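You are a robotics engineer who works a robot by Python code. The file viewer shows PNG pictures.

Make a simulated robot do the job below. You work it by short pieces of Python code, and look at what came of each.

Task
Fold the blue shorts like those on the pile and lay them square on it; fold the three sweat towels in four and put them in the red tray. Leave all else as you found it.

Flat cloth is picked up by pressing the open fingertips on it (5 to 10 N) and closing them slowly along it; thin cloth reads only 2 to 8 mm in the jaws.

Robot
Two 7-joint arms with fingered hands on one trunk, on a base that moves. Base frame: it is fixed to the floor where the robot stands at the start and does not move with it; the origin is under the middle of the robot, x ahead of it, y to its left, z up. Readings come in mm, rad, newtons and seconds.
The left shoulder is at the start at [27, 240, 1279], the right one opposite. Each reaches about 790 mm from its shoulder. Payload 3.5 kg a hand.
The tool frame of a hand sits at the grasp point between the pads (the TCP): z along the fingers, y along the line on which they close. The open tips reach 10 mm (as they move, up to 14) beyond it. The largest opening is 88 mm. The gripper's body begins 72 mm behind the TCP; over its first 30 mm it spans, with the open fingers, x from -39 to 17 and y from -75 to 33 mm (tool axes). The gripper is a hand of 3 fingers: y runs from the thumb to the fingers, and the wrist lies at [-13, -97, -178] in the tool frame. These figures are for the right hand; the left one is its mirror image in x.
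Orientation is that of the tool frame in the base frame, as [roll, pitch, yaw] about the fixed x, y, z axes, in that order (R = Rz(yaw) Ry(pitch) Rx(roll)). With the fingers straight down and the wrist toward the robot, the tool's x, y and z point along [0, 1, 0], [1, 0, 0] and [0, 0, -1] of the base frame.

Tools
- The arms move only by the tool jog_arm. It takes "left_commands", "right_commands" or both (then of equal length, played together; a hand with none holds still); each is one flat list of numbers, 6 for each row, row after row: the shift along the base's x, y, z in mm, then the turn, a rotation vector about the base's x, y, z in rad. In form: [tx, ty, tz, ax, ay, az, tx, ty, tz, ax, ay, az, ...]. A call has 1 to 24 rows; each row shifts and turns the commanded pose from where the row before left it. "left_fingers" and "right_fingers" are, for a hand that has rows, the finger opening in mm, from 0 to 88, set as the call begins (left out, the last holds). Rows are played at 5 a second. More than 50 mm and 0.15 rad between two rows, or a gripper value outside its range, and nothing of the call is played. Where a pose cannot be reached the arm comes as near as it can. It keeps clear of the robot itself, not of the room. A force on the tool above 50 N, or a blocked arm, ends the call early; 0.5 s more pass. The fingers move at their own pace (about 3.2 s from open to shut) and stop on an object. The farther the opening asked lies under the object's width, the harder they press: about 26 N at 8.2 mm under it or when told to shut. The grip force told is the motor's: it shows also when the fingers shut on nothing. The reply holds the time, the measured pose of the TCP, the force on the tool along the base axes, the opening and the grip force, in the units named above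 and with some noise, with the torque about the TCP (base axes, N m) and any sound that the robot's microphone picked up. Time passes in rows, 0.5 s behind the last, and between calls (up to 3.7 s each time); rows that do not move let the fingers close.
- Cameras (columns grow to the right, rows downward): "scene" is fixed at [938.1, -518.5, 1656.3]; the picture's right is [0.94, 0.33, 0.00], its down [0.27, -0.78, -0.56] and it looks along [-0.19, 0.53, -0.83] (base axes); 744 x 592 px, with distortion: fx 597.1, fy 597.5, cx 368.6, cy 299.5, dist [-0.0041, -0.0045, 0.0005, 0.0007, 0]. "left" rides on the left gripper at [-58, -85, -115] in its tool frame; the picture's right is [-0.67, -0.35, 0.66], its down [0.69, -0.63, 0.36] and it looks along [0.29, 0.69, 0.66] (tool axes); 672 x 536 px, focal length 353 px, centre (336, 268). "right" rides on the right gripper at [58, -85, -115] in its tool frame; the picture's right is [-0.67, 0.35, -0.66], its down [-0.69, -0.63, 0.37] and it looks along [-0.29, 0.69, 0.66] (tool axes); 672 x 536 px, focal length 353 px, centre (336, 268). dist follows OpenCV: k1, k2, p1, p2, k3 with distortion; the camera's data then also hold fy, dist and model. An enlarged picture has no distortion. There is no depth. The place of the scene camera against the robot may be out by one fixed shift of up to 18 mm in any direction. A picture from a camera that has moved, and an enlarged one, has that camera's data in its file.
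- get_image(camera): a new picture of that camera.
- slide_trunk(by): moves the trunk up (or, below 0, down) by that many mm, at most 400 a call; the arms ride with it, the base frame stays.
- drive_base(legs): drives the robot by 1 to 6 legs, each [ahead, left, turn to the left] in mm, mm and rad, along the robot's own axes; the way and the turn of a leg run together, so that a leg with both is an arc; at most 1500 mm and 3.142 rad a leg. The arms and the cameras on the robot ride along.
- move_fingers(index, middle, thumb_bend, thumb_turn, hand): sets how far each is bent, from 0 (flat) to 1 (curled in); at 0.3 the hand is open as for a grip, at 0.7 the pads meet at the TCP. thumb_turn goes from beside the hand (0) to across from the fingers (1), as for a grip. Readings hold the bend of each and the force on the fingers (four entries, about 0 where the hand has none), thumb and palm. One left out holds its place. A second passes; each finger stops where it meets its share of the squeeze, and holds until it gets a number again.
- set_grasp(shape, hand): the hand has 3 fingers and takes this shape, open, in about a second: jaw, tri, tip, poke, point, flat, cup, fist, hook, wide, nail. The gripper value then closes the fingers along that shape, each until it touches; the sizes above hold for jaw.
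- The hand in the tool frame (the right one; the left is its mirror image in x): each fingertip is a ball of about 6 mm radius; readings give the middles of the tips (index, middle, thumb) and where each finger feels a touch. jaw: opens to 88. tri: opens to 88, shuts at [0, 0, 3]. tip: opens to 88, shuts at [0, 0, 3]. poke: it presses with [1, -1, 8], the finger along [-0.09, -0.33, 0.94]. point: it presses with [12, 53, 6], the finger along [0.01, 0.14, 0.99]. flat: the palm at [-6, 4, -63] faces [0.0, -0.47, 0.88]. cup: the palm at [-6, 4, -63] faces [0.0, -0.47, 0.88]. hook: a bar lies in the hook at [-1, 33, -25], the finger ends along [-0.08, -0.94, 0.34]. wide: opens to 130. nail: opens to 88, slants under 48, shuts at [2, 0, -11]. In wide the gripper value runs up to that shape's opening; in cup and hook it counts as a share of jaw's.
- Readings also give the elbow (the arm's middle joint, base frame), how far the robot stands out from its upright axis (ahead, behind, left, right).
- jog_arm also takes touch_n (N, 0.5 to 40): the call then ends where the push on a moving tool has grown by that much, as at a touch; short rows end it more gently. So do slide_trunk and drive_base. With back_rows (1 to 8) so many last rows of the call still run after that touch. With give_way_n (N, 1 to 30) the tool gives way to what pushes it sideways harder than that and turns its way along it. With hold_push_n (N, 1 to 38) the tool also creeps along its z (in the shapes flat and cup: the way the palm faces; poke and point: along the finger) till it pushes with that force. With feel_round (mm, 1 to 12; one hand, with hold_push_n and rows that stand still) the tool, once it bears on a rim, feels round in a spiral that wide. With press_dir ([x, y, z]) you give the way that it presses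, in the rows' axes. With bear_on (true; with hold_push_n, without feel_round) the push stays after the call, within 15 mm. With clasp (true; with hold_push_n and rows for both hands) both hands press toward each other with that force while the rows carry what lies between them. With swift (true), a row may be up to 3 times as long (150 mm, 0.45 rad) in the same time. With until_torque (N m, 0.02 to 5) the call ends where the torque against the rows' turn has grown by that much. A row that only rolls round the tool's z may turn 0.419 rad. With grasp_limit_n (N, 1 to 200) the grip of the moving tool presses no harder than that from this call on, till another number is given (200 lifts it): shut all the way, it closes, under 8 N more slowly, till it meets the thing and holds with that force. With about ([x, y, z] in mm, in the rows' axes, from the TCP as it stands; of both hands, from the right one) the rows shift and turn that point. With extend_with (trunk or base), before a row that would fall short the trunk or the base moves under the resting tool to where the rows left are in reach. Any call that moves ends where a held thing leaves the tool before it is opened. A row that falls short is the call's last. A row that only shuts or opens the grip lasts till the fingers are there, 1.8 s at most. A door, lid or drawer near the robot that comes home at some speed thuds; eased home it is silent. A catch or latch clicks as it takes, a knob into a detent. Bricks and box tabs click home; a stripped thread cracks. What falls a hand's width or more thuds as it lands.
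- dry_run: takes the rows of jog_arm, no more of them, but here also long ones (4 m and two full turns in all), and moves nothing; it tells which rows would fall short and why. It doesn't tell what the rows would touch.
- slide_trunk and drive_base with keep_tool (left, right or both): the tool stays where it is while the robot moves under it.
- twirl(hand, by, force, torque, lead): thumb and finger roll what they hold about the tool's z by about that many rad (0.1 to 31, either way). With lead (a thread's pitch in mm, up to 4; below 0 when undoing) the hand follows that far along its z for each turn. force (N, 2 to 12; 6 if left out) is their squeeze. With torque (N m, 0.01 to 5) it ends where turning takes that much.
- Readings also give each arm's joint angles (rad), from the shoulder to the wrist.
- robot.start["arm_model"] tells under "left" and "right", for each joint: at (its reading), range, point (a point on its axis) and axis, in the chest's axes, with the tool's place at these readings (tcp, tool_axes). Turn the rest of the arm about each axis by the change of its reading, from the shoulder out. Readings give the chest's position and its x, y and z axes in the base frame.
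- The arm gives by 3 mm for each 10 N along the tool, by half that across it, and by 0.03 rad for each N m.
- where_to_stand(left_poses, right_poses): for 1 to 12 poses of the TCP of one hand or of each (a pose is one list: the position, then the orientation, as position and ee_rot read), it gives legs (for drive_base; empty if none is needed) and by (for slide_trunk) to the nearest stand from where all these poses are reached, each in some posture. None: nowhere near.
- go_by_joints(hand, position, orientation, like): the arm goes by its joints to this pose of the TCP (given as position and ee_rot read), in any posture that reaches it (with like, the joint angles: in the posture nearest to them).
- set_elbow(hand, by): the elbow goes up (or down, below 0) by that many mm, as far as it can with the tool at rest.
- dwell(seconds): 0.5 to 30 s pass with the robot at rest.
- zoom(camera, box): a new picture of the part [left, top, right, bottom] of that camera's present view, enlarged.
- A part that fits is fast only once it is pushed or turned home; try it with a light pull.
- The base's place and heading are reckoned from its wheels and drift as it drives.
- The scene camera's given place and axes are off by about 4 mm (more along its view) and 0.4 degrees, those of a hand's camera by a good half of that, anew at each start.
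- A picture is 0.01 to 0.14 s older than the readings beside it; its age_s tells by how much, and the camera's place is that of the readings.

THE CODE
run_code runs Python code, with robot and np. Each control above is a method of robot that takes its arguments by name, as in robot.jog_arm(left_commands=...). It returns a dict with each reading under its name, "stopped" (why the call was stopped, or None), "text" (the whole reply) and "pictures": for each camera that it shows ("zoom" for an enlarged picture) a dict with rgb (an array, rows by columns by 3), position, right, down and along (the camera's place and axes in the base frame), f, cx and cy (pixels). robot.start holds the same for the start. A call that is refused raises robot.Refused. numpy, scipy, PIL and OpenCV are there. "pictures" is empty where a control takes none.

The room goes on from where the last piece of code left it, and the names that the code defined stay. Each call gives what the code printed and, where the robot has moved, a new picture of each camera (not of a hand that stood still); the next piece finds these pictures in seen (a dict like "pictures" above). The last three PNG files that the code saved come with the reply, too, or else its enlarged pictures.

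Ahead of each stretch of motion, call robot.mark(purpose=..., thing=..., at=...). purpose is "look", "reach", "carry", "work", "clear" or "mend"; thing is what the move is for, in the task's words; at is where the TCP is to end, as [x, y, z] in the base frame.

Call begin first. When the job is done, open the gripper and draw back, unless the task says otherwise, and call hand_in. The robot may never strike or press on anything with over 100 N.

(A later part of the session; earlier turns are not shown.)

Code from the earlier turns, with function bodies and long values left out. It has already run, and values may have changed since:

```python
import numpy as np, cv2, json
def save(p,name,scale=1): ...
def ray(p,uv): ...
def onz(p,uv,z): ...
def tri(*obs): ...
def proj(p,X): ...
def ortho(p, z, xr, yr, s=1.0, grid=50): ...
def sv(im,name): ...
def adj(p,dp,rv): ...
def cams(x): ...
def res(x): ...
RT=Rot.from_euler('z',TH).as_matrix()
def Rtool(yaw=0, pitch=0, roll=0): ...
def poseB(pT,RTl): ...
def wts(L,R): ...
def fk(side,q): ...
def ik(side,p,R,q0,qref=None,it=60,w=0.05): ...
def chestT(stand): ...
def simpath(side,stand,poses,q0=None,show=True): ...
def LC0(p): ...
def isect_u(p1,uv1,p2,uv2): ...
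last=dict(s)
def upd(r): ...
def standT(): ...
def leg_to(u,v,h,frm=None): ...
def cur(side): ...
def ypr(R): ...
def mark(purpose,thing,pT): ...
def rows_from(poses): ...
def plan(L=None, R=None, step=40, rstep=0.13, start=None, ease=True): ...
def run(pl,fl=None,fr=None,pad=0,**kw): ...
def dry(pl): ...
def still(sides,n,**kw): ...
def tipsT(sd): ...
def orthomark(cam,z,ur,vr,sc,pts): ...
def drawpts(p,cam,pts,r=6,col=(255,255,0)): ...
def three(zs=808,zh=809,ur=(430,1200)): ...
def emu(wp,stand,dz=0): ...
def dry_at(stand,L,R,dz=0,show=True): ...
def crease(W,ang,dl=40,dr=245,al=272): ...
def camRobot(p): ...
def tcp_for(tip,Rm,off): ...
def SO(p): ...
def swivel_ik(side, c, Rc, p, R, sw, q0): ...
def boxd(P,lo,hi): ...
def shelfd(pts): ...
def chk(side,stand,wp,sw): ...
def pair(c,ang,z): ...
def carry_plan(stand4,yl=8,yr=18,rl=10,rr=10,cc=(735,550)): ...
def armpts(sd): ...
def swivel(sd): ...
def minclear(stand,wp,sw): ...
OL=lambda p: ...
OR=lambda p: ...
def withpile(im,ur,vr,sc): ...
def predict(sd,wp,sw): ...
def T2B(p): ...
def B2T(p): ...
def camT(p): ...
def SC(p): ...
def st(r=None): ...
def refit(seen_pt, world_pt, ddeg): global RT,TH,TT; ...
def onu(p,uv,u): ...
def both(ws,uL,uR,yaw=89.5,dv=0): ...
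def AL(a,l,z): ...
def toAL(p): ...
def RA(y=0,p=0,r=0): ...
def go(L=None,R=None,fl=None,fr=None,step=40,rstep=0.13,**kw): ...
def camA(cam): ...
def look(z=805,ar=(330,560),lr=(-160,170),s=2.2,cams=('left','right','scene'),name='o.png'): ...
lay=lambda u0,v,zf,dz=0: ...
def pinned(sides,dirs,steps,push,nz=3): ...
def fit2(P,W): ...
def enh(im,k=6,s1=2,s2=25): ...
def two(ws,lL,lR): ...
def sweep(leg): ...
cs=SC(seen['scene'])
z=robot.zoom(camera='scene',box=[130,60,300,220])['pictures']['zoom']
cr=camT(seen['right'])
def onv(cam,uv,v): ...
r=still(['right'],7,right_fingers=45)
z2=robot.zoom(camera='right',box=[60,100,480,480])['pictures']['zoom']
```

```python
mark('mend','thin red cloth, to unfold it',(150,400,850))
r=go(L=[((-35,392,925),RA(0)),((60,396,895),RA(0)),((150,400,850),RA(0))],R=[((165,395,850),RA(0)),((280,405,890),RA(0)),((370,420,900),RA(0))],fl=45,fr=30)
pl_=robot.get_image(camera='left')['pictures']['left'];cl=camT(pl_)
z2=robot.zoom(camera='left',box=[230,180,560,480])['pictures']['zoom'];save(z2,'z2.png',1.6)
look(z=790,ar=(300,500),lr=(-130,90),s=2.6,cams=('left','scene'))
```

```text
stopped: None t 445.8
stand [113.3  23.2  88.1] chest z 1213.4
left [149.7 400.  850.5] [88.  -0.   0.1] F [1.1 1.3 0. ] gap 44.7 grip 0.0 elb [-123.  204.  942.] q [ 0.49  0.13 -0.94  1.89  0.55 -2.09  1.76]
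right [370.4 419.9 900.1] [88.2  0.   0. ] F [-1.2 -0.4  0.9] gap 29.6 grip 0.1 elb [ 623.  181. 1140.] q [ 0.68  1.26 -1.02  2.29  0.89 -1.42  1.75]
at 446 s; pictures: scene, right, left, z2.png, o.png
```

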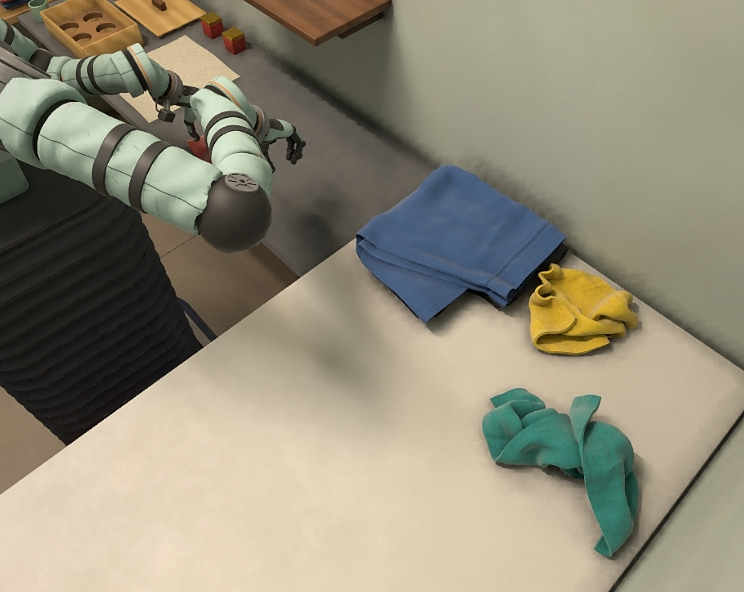

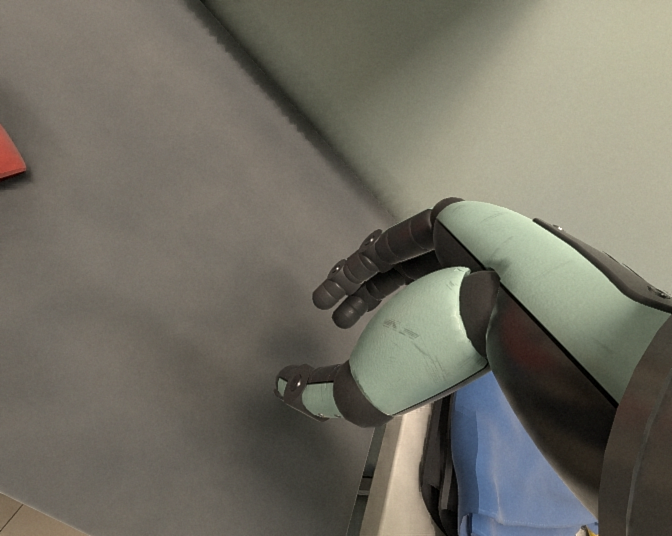

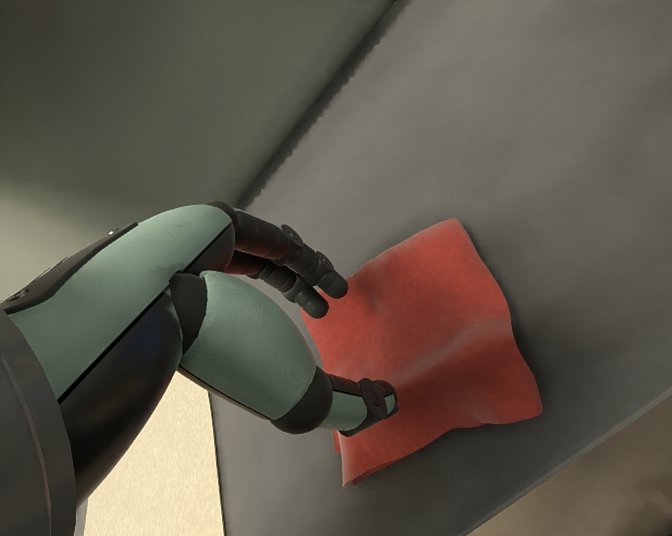

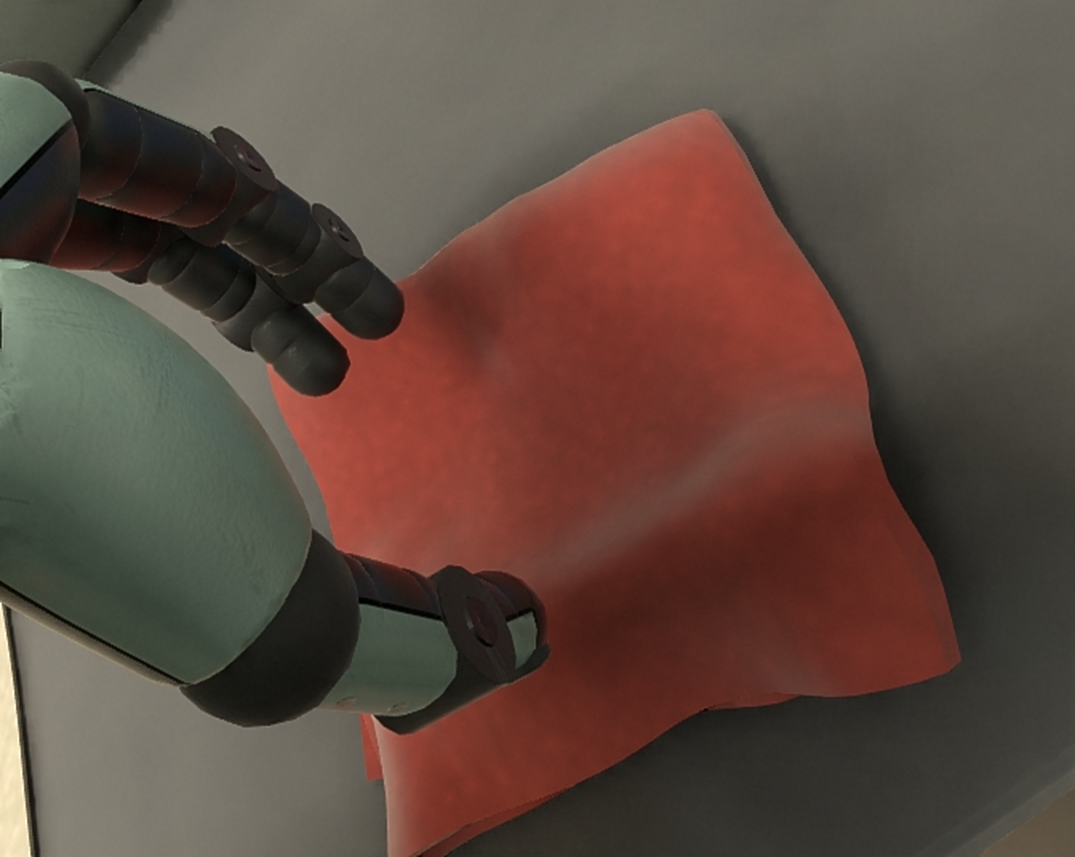

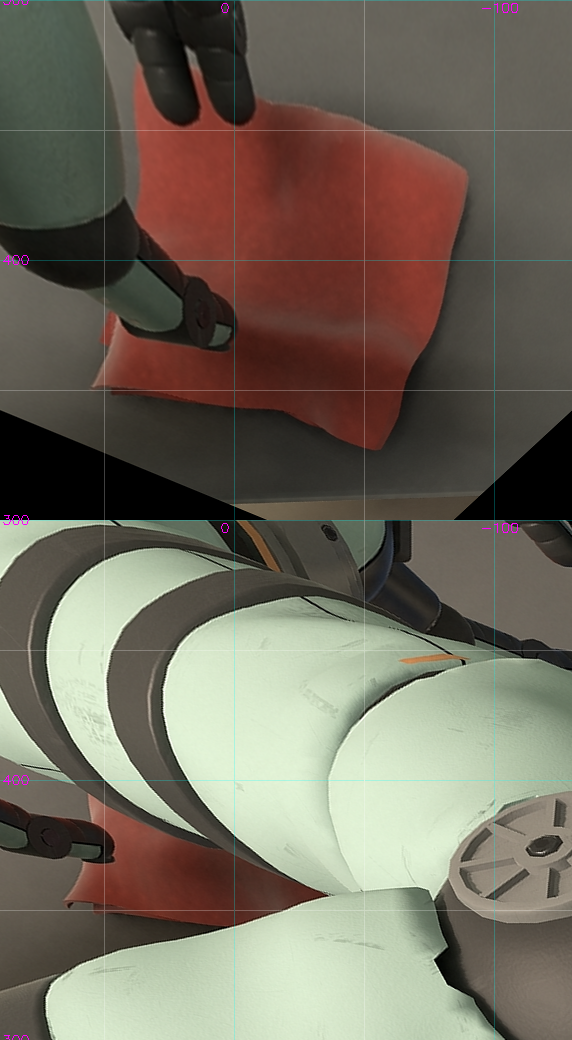

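```python
pp=AL(362,-30,795)
mark('mend','thin red cloth, to unfold it',pp)
r=go(L=[(AL(362,-30,822),RA(-15)),(pp,RA(-15))],fl=27,step=22)
r=still(['left'],6,hold_push_n=7);st(r);print(r.get('left_finger forces'))
r=still(['left'],9,hold_push_n=7,left_fingers=0);st(r)
z2=robot.zoom(camera='left',box=[230,160,560,460])['pictures']['zoom'];save(z2,'z2.png',1.6)
```

```text
stopped: None t 447.3
stand [113.3  23.1  88.1] chest z 1212.3
left [154.9 384.1 795.1] [73.3  0.2  0.2] F [-0.5  0.7  0.2] gap 25.8 grip 0.1 elb [-164.  222.  953.] q [ 0.55  0.29 -1.13  1.84  0.49 -1.7   1.6 ]
right [370.4 419.9 900.1] [88.2  0.   0. ] F [-0.8 -0.2  1.5] gap 29.6 grip 0.0 elb [ 623.  181. 1139.] q [ 0.68  1.26 -1.02  2.3   0.89 -1.42  1.75]
stopped: None t 449.1
stand [113.3  23.1  88.1] chest z 1212.3
left [155.  384.  792.2] [73.2  0.5  0.1] F [-1.8 -1.9  8.6] gap 26.4 grip 0.0 elb [-164.  222.  953.] q [ 0.55  0.29 -1.13  1.83  0.48 -1.68  1.6 ]
right [370.3 419.3 899.7] [88.2  0.   0. ] F [-0.8 -0.1  2. ] gap 29.6 grip 0.1 elb [ 623.  181. 1139.] q [ 0.68  1.26 -1.02  2.29  0.89 -1.42  1.75]
[0.0, 0.1, 0.0, 0.0, 0.1, 0.1]
stopped: None t 452.2
stand [113.3  23.1  88.1] chest z 1212.3
left [154.8 384.8 791.9] [73.3  0.5  0.1] F [0.3 1.2 8. ] gap 8.7 grip 25.8 elb [-163.  221.  953.] q [ 0.55  0.29 -1.13  1.83  0.48 -1.68  1.6 ]
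right [370.4 419.7 899.7] [88.2  0.   0. ] F [-0.3 -0.3  1.4] gap 29.6 grip 0.1 elb [ 623.  181. 1139.] q [ 0.68  1.26 -1.02  2.29  0.89 -1.42  1.75]
at 452 s; pictures: scene, left, z2.png
```

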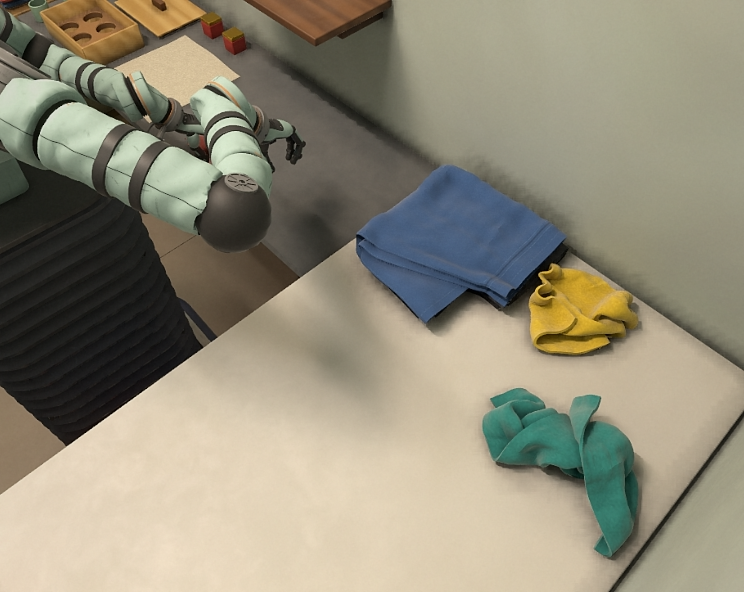

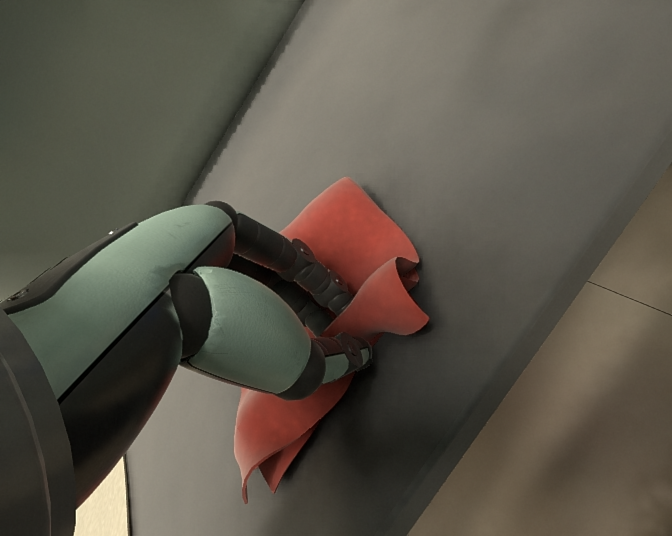

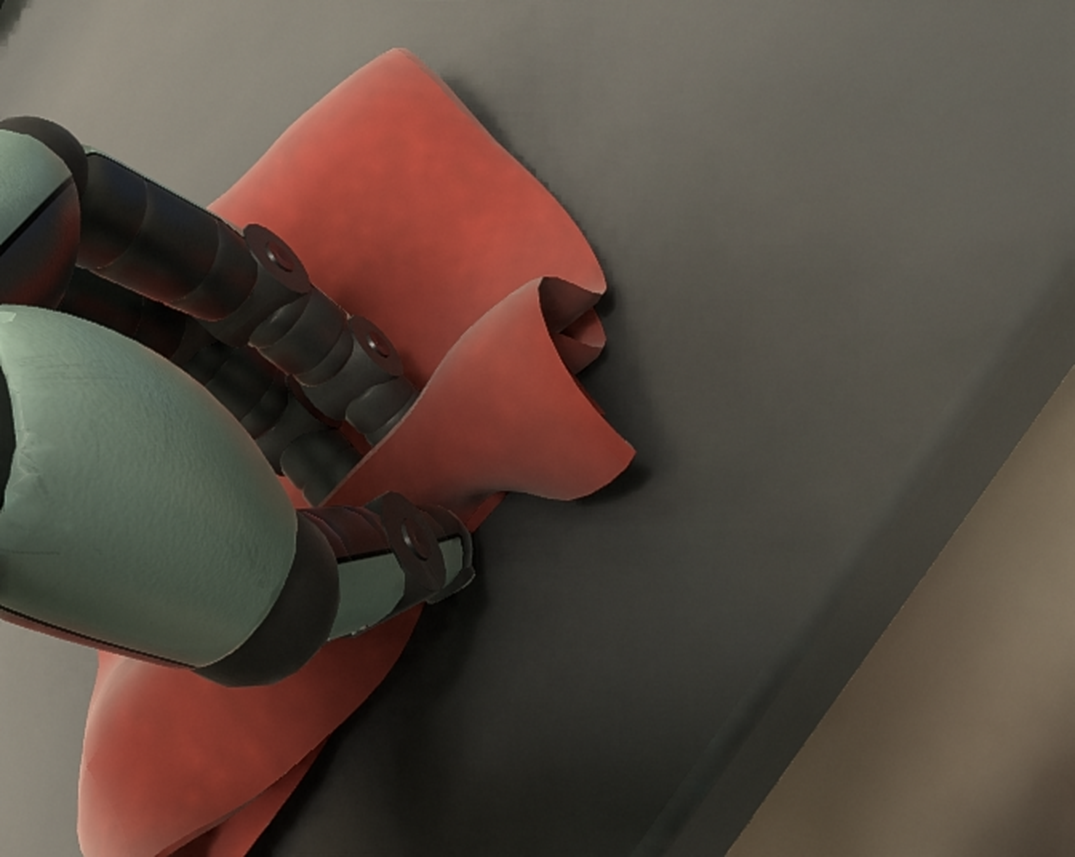

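```python
mark('mend','thin red cloth, to unfold it',AL(400,-30,900))
r=go(L=[(AL(366,-30,825),RA(-15)),(AL(400,-30,900),RA(-20))],step=22)
z2=robot.zoom(camera='left',box=[200,180,580,530])['pictures']['zoom'];save(z2,'z2.png',1.6)
```

```text
stopped: None t 454.0
stand [113.3  23.1  88.1] chest z 1212.3
left [156.6 420.7 897.5] [68.1 -0.6 -0.3] F [-0.6  0.   0. ] gap 8.1 grip 26.2 elb [-150.  257.  975.] q [ 0.67  0.26 -0.9   1.97  0.83 -1.96  1.48]
right [370.6 419.9 899.6] [88.2  0.   0. ] F [-0.6 -0.3  1.5] gap 29.6 grip 0.0 elb [ 623.  181. 1139.] q [ 0.68  1.26 -1.02  2.3   0.89 -1.42  1.75]
at 454 s; pictures: scene, left, z2.png
```

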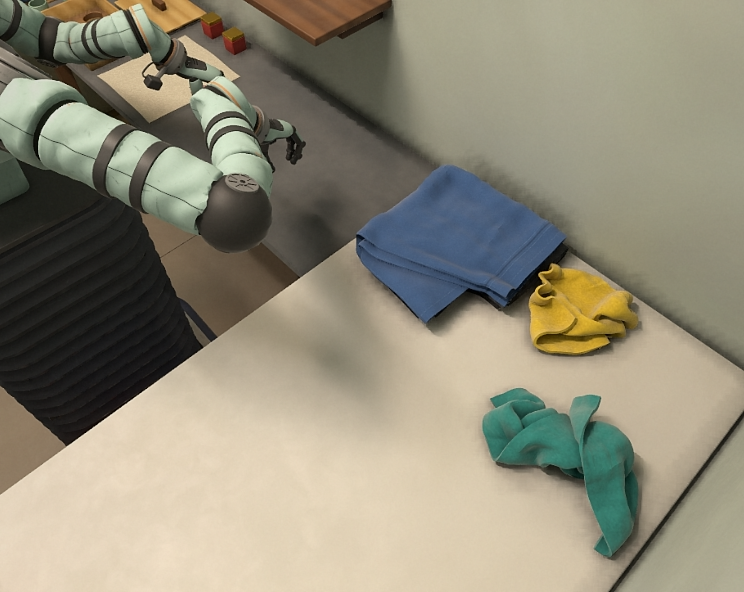

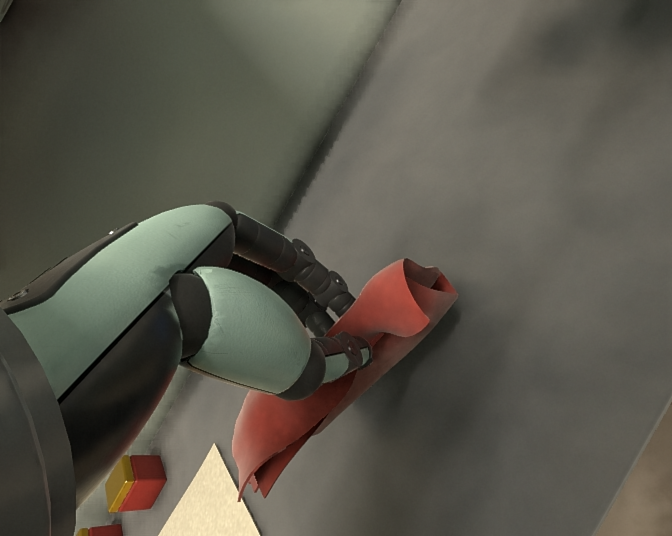

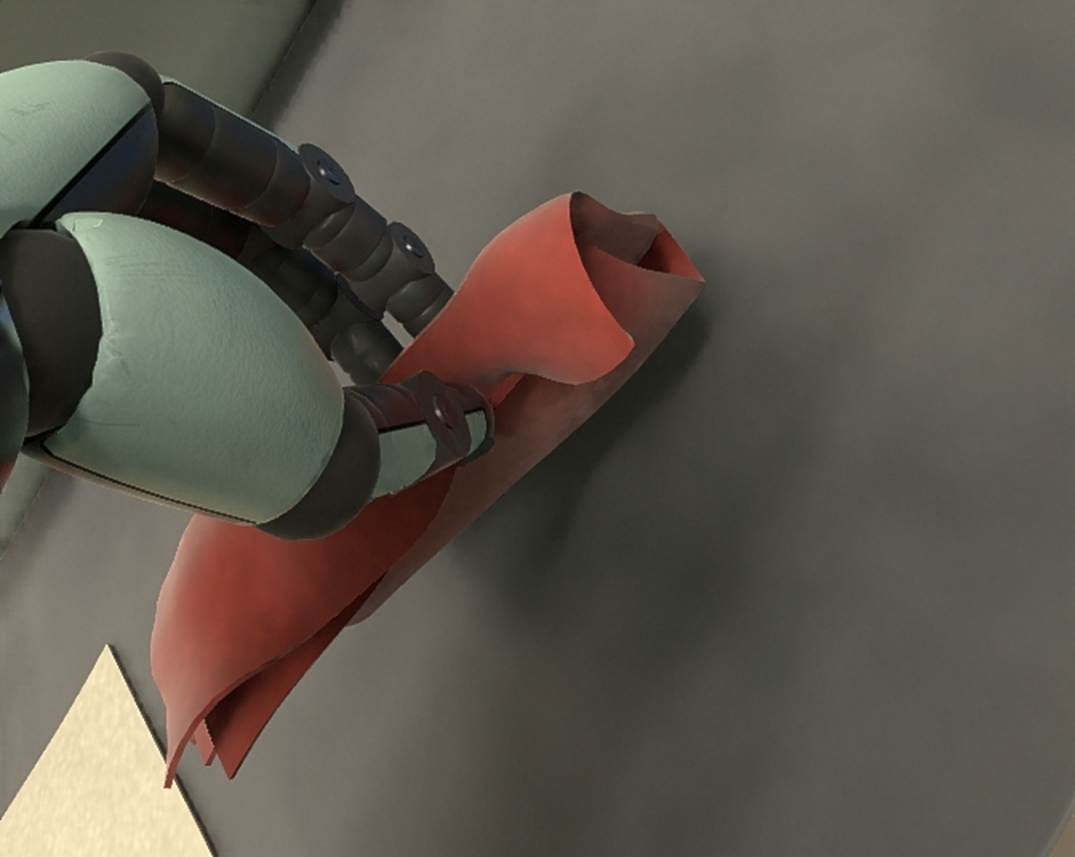

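```python
cz=camT(z2);pL,RL=cur('left')
def tool_ray(cam,uv,sd):
    p,R=cur(sd);o,d=ray(cam,uv);return R.T@(o-p),R.T@d
for nm,uv in[('flap tip',(633,345)),('flap low',(578,383)),('ridge end',(577,194)),('bottom corner',(703,282)),('NR',(167,786)),('FR',(232,778)),('crease left',(350,625))]:
    o,d=tool_ray(cz,(uv[0]/1.6,uv[1]/1.6),'left')
    print(nm,[(o+d*(y-o[1])/d[1]).round().tolist() for y in(-25,-15,-5,10,25)])
# candidate right-hand poses
for yawL,yawR,pit,rol in[(-20,-20,0,55),(-20,-20,0,40),(-55,-55,0,50),(-90,90,0,-45),(-70,110,0,-45),(-45,135,0,-45)]:
    pl0=AL(430,20,950);RLl=RA(yawL);fl_=pl0+RLl@np.array([-45,-15,8])
    d=robot.dry_run(left_commands=rows_from([cur('left'),(pl0,RLl)]),right_commands=rows_from([cur('right'),(fl_,RA(yawR,pit,rol))]))
    print(yawL,yawR,rol,(RA(yawR,pit,rol)[:,2]).round(2),d['text'][:300].replace('\n',' | '))
```

```text
flap tip [[-32.0, -25.0, -9.0], [-28.0, -15.0, 8.0], [-24.0, -5.0, 26.0], [-18.0, 10.0, 52.0], [-12.0, 25.0, 78.0]]
flap low [[-23.0, -25.0, -11.0], [-18.0, -15.0, 6.0], [-12.0, -5.0, 23.0], [-4.0, 10.0, 49.0], [5.0, 25.0, 74.0]]
ridge end [[-45.0, -25.0, -41.0], [-43.0, -15.0, -29.0], [-41.0, -5.0, -17.0], [-37.0, 10.0, 1.0], [-34.0, 25.0, 20.0]]
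bottom corner [[-45.0, -25.0, -10.0], [-43.0, -15.0, 8.0], [-41.0, -5.0, 25.0], [-38.0, 10.0, 51.0], [-35.0, 25.0, 77.0]]
NR [[91.0, -25.0, 1.0], [115.0, -15.0, 20.0], [140.0, -5.0, 40.0], [176.0, 10.0, 68.0], [213.0, 25.0, 97.0]]
FR [[90.0, -25.0, 16.0], [114.0, -15.0, 37.0], [138.0, -5.0, 59.0], [174.0, 10.0, 91.0], [210.0, 25.0, 123.0]]
crease left [[37.0, -25.0, -0.0], [52.0, -15.0, 18.0], [68.0, -5.0, 37.0], [91.0, 10.0, 65.0], [114.0, 25.0, 93.0]]
-20 -20 55 [-0.76  0.31 -0.57] every row is in reach | left fingertips at the last pose, as now bent (base frame): [[306.0, 342.0, 946.0], [296.0, 353.0, 948.0], [288.0, 335.0, 947.0]] | right fingertips at the last pose, as now bent (base frame): [[324.0, 312.0, 945.0], [329.0, 306.0, 933.0], [292.0, 282.0, 941.0]]
-20 -20 40 [-0.6   0.24 -0.77] every row is in reach | left fingertips at the last pose, as now bent (base frame): [[306.0, 342.0, 946.0], [296.0, 353.0, 948.0], [288.0, 335.0, 947.0]] | right fingertips at the last pose, as now bent (base frame): [[323.0, 313.0, 943.0], [330.0, 304.0, 934.0], [293.0, 282.0, 940.0]]
-55 -55 50 [-0.42  0.64 -0.64] every row is in reach | left fingertips at the last pose, as now bent (base frame): [[306.0, 334.0, 946.0], [303.0, 349.0, 948.0], [286.0, 338.0, 947.0]] | right fingertips at the last pose, as now bent (base frame): [[303.0, 300.0, 944.0], [304.0, 291.0, 934.0], [260.0, 293.0, 940.0]]
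-90 90 -45 [ 0.02  0.71 -0.71] every row is in reach | left fingertips at the last pose, as now bent (base frame): [[301.0, 328.0, 946.0], [307.0, 341.0, 948.0], [287.0, 343.0, 947.0]] | right fingertips at the last pose, as now bent (base frame): [[239.0, 316.0, 937.0], [244.0, 325.0, 947.0], [278.0, 298.0, 940.0]]
-70 110 -45 [-0.22  0.67 -0.71] every row is in reach | left fingertips at the last pose, as now bent (base frame): [[304.0, 331.0, 946.0], [305.0, 346.0, 948.0], [286.0, 340.0, 947.0]] | right fingertips at the last pose, as now bent (base frame): [[250.0, 299.0, 937.0], [252.0, 309.0, 947.0], [293.0, 295.0, 940.0]]
-45 135 -45 [-0.48  0.52 -0.71] every row is in reach | left fingertips at the last pose, as now bent (base frame): [[306.0, 336.0, 946.0], [301.0, 351.0, 948.0], [286.0, 337.0, 947.0]] | right fingertips at the last pose, as now bent (base frame): [[271.0, 284.0, 937.0], [268.0, 294.0, 947.0], [311.0, 299.0, 940.0]]
at 454 s; pictures: scene
```

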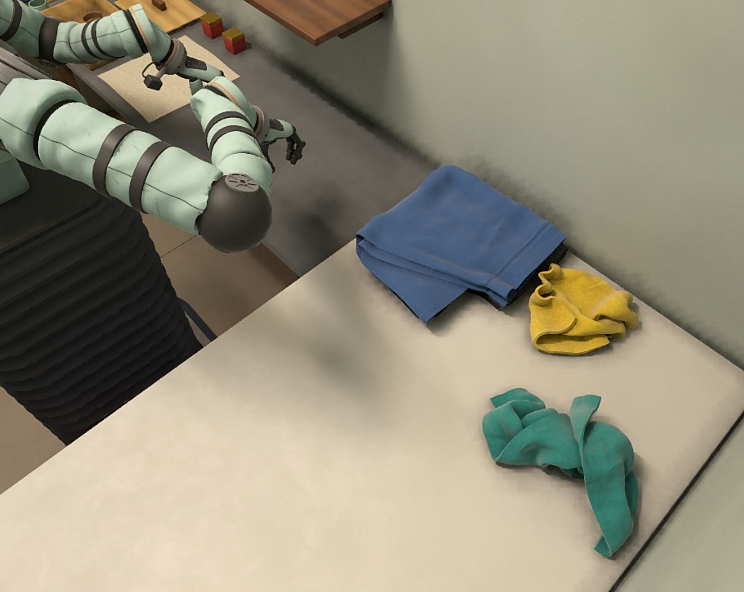

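```python
Rm=Rtool(0)
wp=[((185,425,900),Rtool(20)),((192,425,872),Rm),((180,425,840),Rm),((152,425,813),Rm),((115,425,797),Rm)]
mark('mend','thin red cloth, to unfold it',wp[-1][0])
r=go(L=wp,step=25)
if r and not r['stopped']:
    r=still(['left'],6,left_fingers=42);st(r)
z2=robot.zoom(camera='left',box=[200,130,580,530])['pictures']['zoom'];save(z2,'z2.png',1.6)
sv(ortho(camT(z2),788,(40,260),(340,560),4),'o.png')
```

```text
stopped: None t 457.8
stand [113.3  23.2  88.1] chest z 1212.0
left [114.6 425.5 796.6] [ 0.2  0.3 -0. ] F [ 1.1  0.7 -0.4] gap 7.8 grip 25.9 elb [-218.  273. 1007.] q [ 0.72  0.52 -0.97  1.58  1.51 -1.15 -0.34]
right [370.5 419.8 899.6] [88.2  0.   0. ] F [-0.5  0.2  1.8] gap 29.6 grip 0.0 elb [ 623.  181. 1139.] q [ 0.68  1.26 -1.02  2.3   0.89 -1.42  1.76]
stopped: None t 459.7
stand [113.3  23.1  88.1] chest z 1212.0
left [114.6 425.4 796.7] [0.1 0.2 0. ] F [ 0.9  0.7 -0.5] gap 41.8 grip 0.1 elb [-218.  273. 1007.] q [ 0.72  0.52 -0.97  1.58  1.51 -1.15 -0.34]
right [370.3 419.9 899.6] [88.2  0.   0. ] F [-0.7 -0.   1.7] gap 29.6 grip 0.1 elb [ 623.  181. 1139.] q [ 0.68  1.26 -1.02  2.3   0.89 -1.42  1.76]
at 460 s; pictures: scene, left, z2.png, o.png
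```

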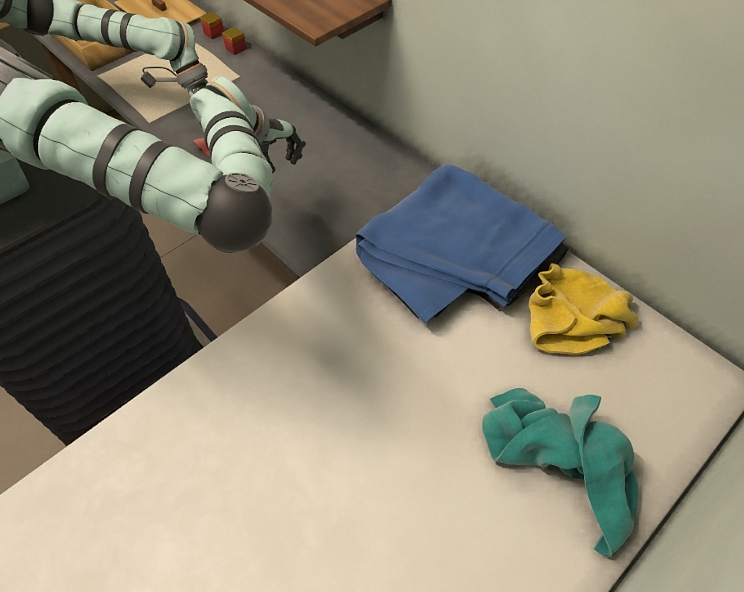

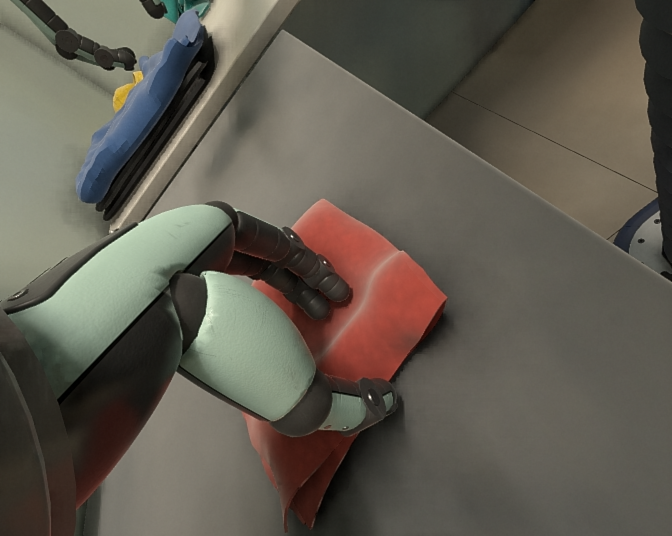

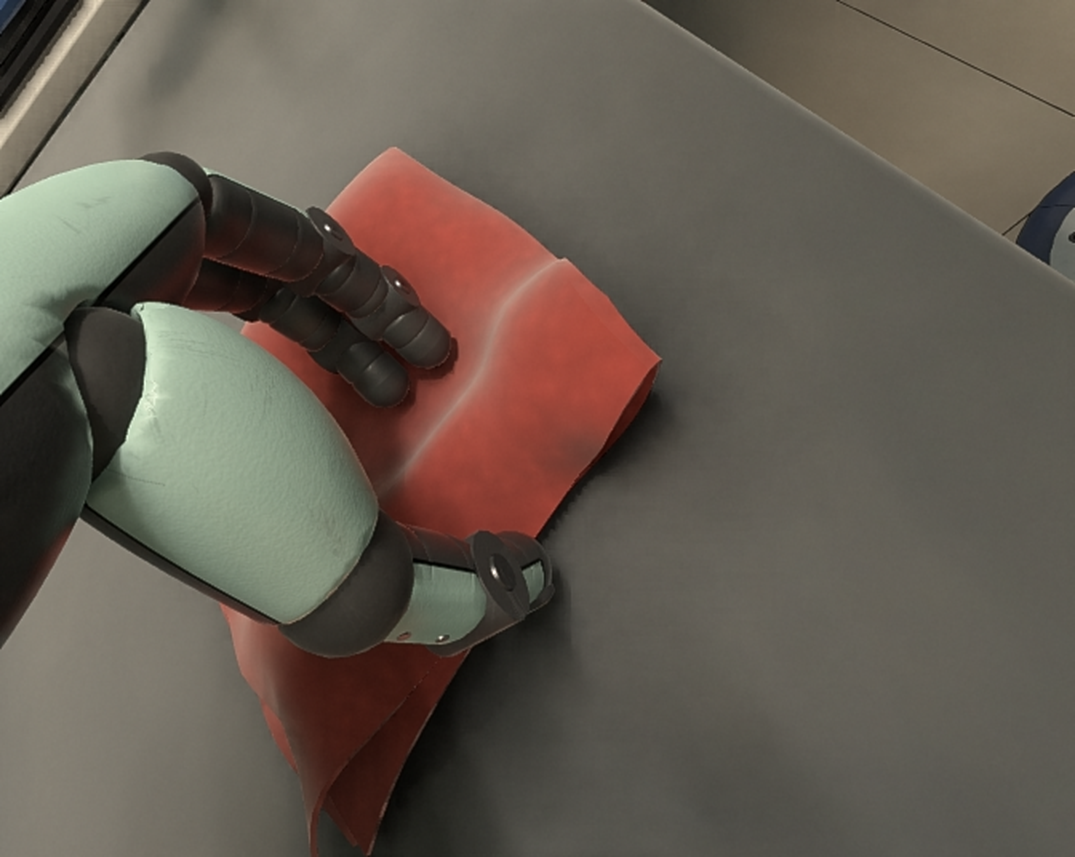

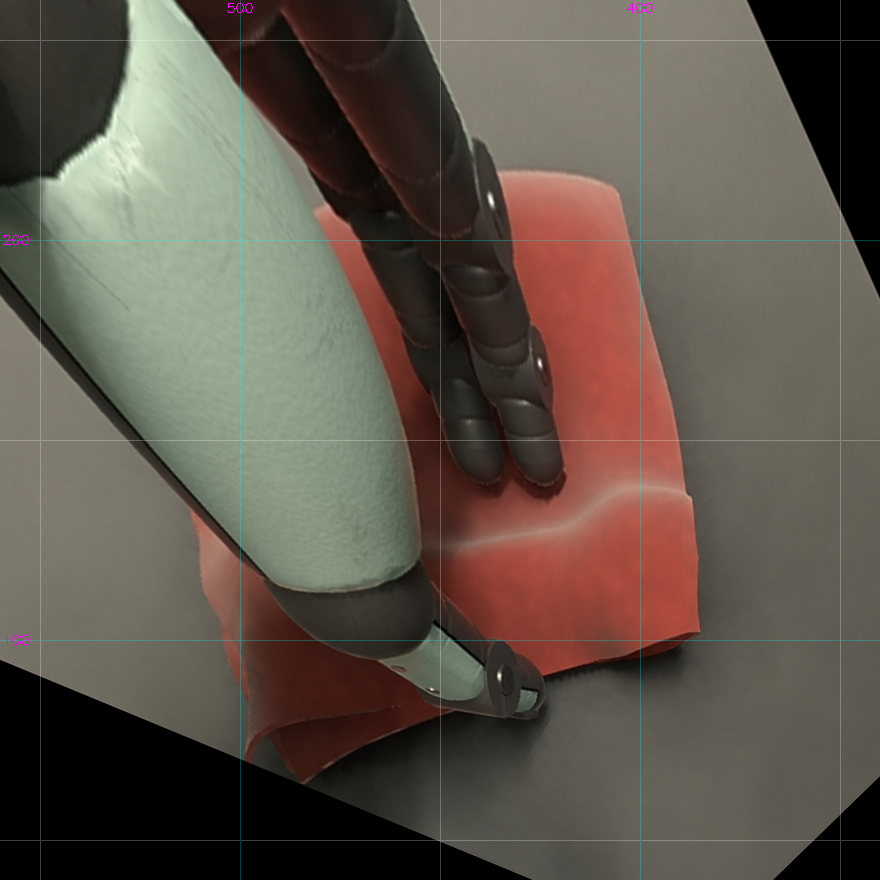

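```python
Rm=Rtool(8,-10)
mark('mend','thin red cloth, to unfold it',(95,420,799))
r=go(L=[((124,426,803),Rm)])
r=still(['left'],4,hold_push_n=5);st(r)
rows=[-7.5,-1.5,0,0,0,0]*4+[0]*6
rows=np.array(rows,float).reshape(-1,6);rows[:,:3]=rows[:,:3]@RT.T
r=robot.jog_arm(left_commands=rows.ravel().tolist(),hold_push_n=5);st(r)
z2=robot.zoom(camera='left',box=[200,130,580,530])['pictures']['zoom'];save(z2,'z2.png',1.6)
sv(ortho(camT(z2),788,(30,250),(340,560),4),'o.png')
```

```text
stopped: None t 460.6
stand [113.3  23.2  88.1] chest z 1212.5
left [124.3 426.1 802.6] [ 7.9 -9.9  0.1] F [-0.1  1.4 -0.4] gap 41.8 grip 0.1 elb [-195.  290. 1016.] q [ 0.8   0.45 -1.03  1.6   1.35 -1.31  0.05]
right [370.7 420.  899.4] [88.2 -0.1  0. ] F [-1.1  0.2  0.7] gap 29.6 grip 0.1 elb [ 623.  181. 1139.] q [ 0.68  1.26 -1.02  2.3   0.89 -1.42  1.76]
stopped: None t 461.7
stand [113.3  23.2  88.1] chest z 1212.6
left [123.3 426.7 797. ] [ 7.9 -9.6  0.2] F [ 0.3 -0.1  4.1] gap 41.8 grip 0.0 elb [-195.  288. 1013.] q [ 0.79  0.45 -1.03  1.58  1.35 -1.3   0.03]
right [370.6 419.6 899.7] [88.2  0.   0. ] F [-0.4  0.7  0.9] gap 29.6 grip 0.0 elb [ 623.  181. 1139.] q [ 0.68  1.26 -1.02  2.3   0.89 -1.42  1.75]
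stopped: None t 463.2
stand [113.3  23.1  88.1] chest z 1212.5
left [ 93.3 420.2 797.2] [ 7.9 -9.6  0.1] F [1.3 0.  3.1] gap 41.8 grip 0.2 elb [-223.  279. 1015.] q [ 0.75  0.54 -1.02  1.66  1.36 -1.29  0.01]
right [370.7 419.7 899.6] [88.2  0.   0. ] F [-0.6  0.6  0.6] gap 29.6 grip 0.1 elb [ 623.  181. 1139.] q [ 0.68  1.26 -1.02  2.3   0.89 -1.42  1.75]
at 463 s; pictures: scene, left, z2.png, o.png
```

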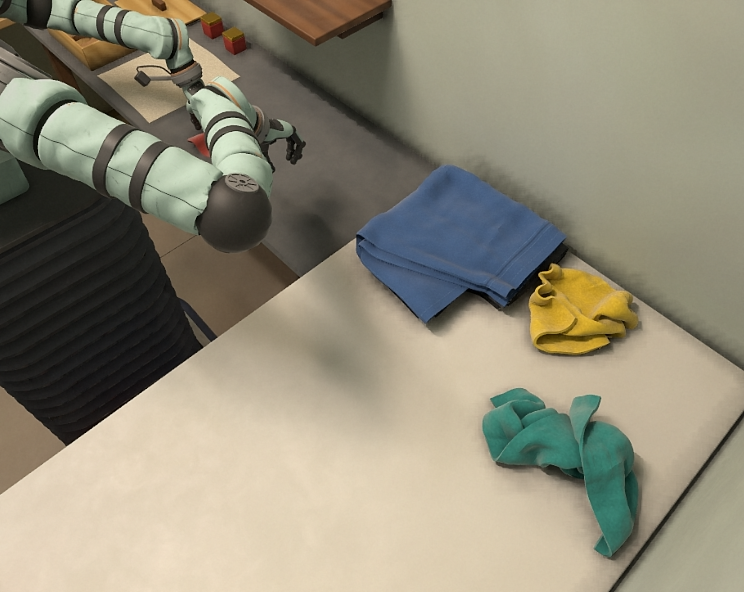

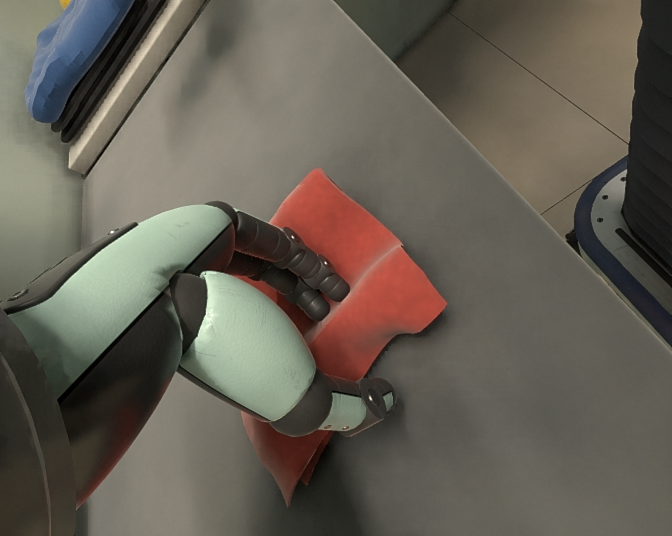

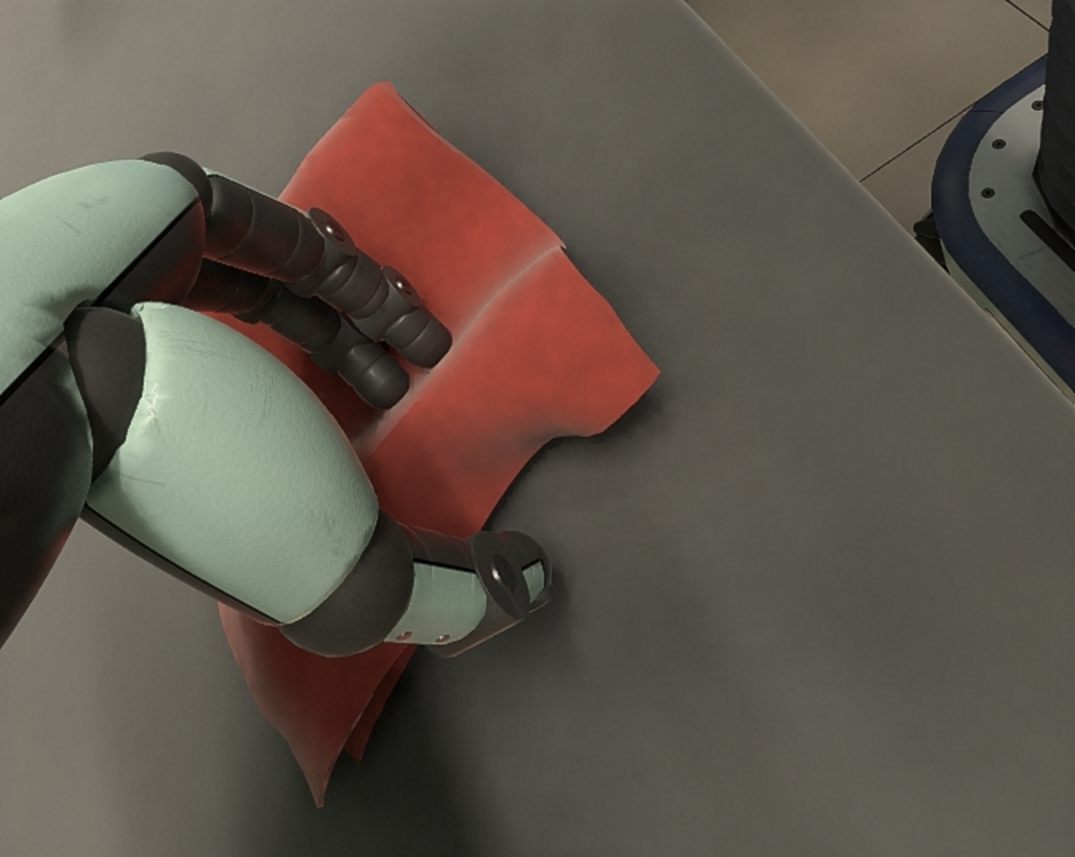

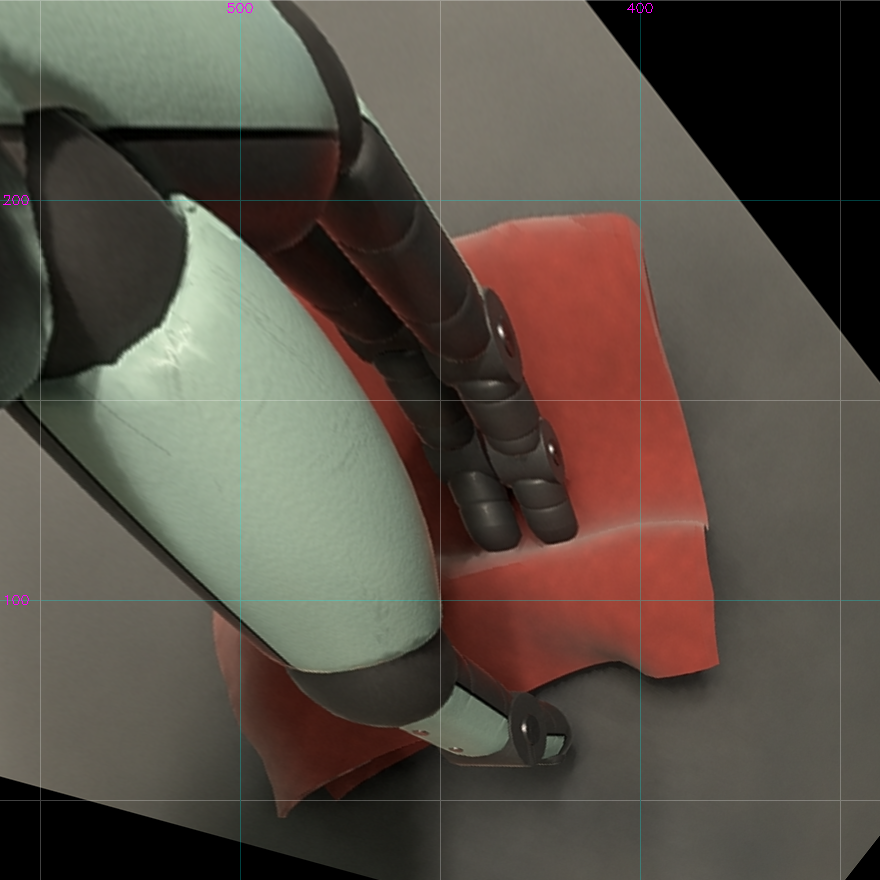

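```python
wp=[((85,422,822),Rtool(9,0)),((35,435,818),Rtool(10,32))]
predict('left',wp,swivel('left'))
mark('mend','thin red cloth, to unfold it',wp[-1][0])
r=go(L=wp,fl=26,step=25)
z2=robot.zoom(camera='left',box=[260,230,560,536])['pictures']['zoom'];save(z2,'z2.png',1.8)
```

```text
left [ 85 422 822] e 0 sw 61 E [-250.  257. 1012.] W [ -13.  419. 1000.] shelf 146
left [ 35 435 818] e 0 sw 61 E [-292.  184.  991.] W [-141.  417.  917.] shelf 196
stopped: None t 465.0
stand [113.3  23.2  88.1] chest z 1212.5
left [ 33.4 435.2 816.7] [ 9.6 31.7  0.1] F [ 0.7 -0.3  0.1] gap 27.3 grip 0.2 elb [-282.  171.  976.] q [ 0.33  0.65 -0.58  1.57  2.12 -0.97 -1.13]
right [369.9 419.9 899.8] [88.2  0.   0. ] F [-1.1  0.4  0.9] gap 29.6 grip 0.1 elb [ 623.  181. 1139.] q [ 0.68  1.26 -1.02  2.29  0.89 -1.42  1.75]
at 465 s; pictures: scene, left, z2.png
```

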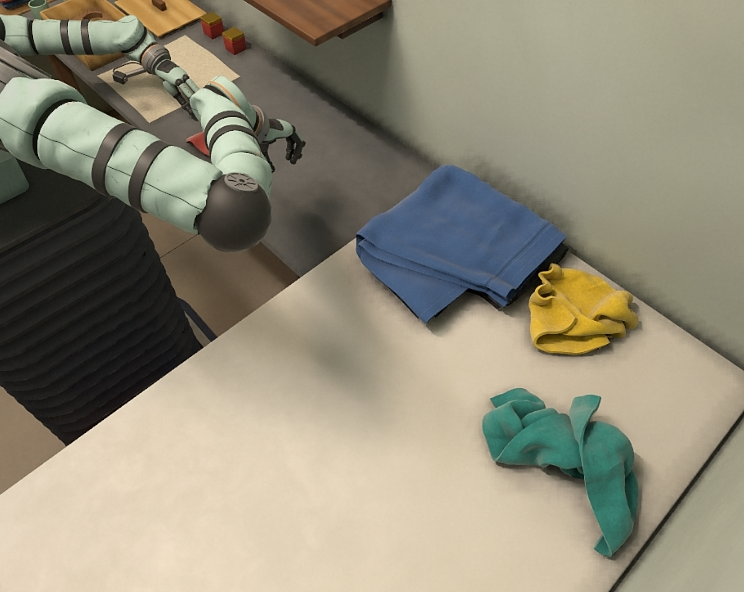

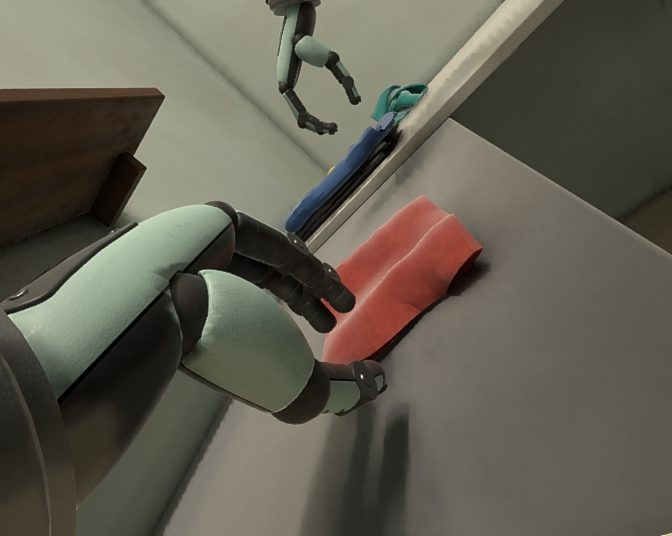

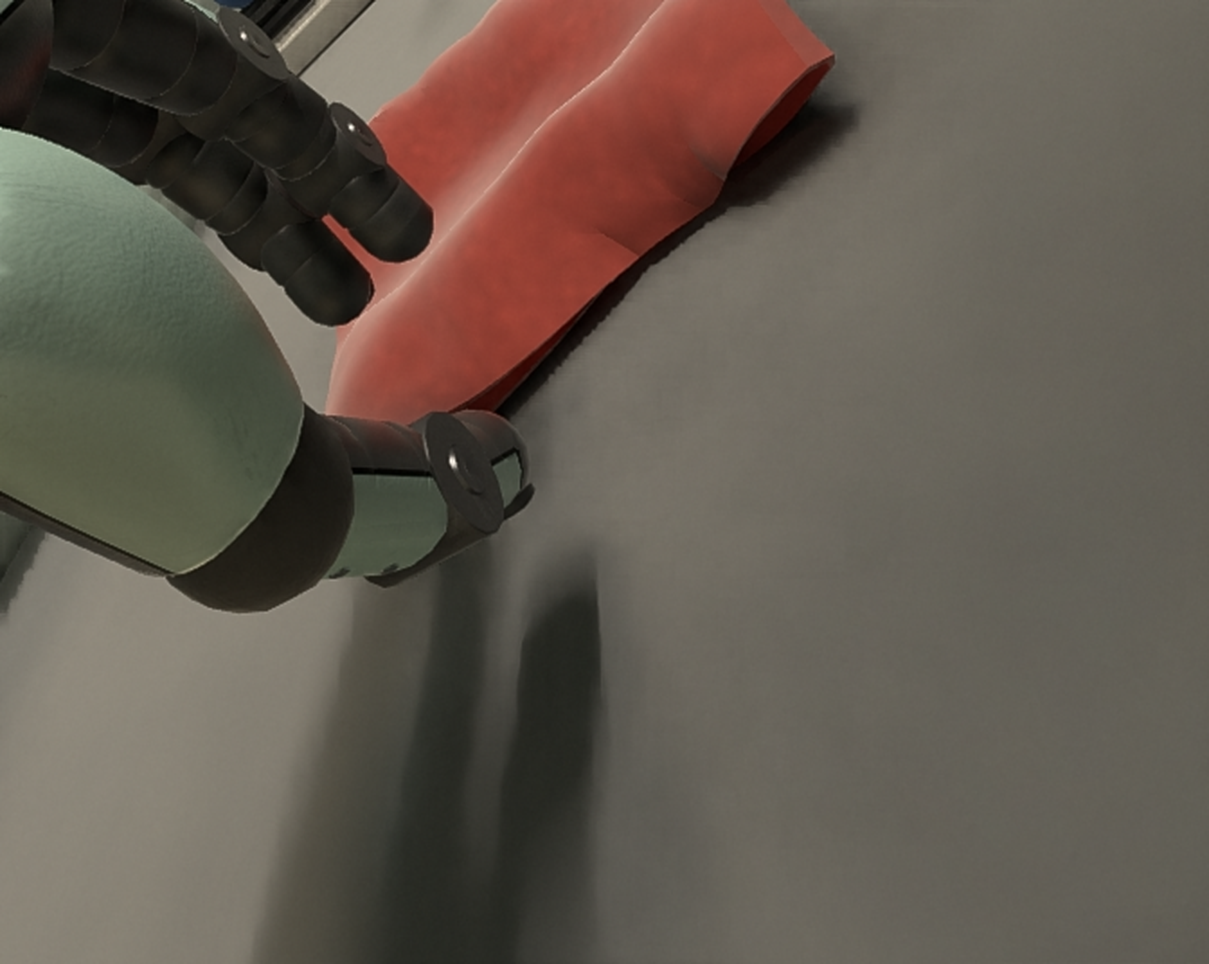

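```python
za=robot.zoom(camera='left',box=[400,185,520,305])['pictures']['zoom'];save(za,'z2.png',1.6)
zs=robot.zoom(camera='scene',box=[165,110,245,175])['pictures']['zoom'];save(zs,'z1.png',1.4)
```

```text
at 465 s; pictures: z2.png, z1.png
```

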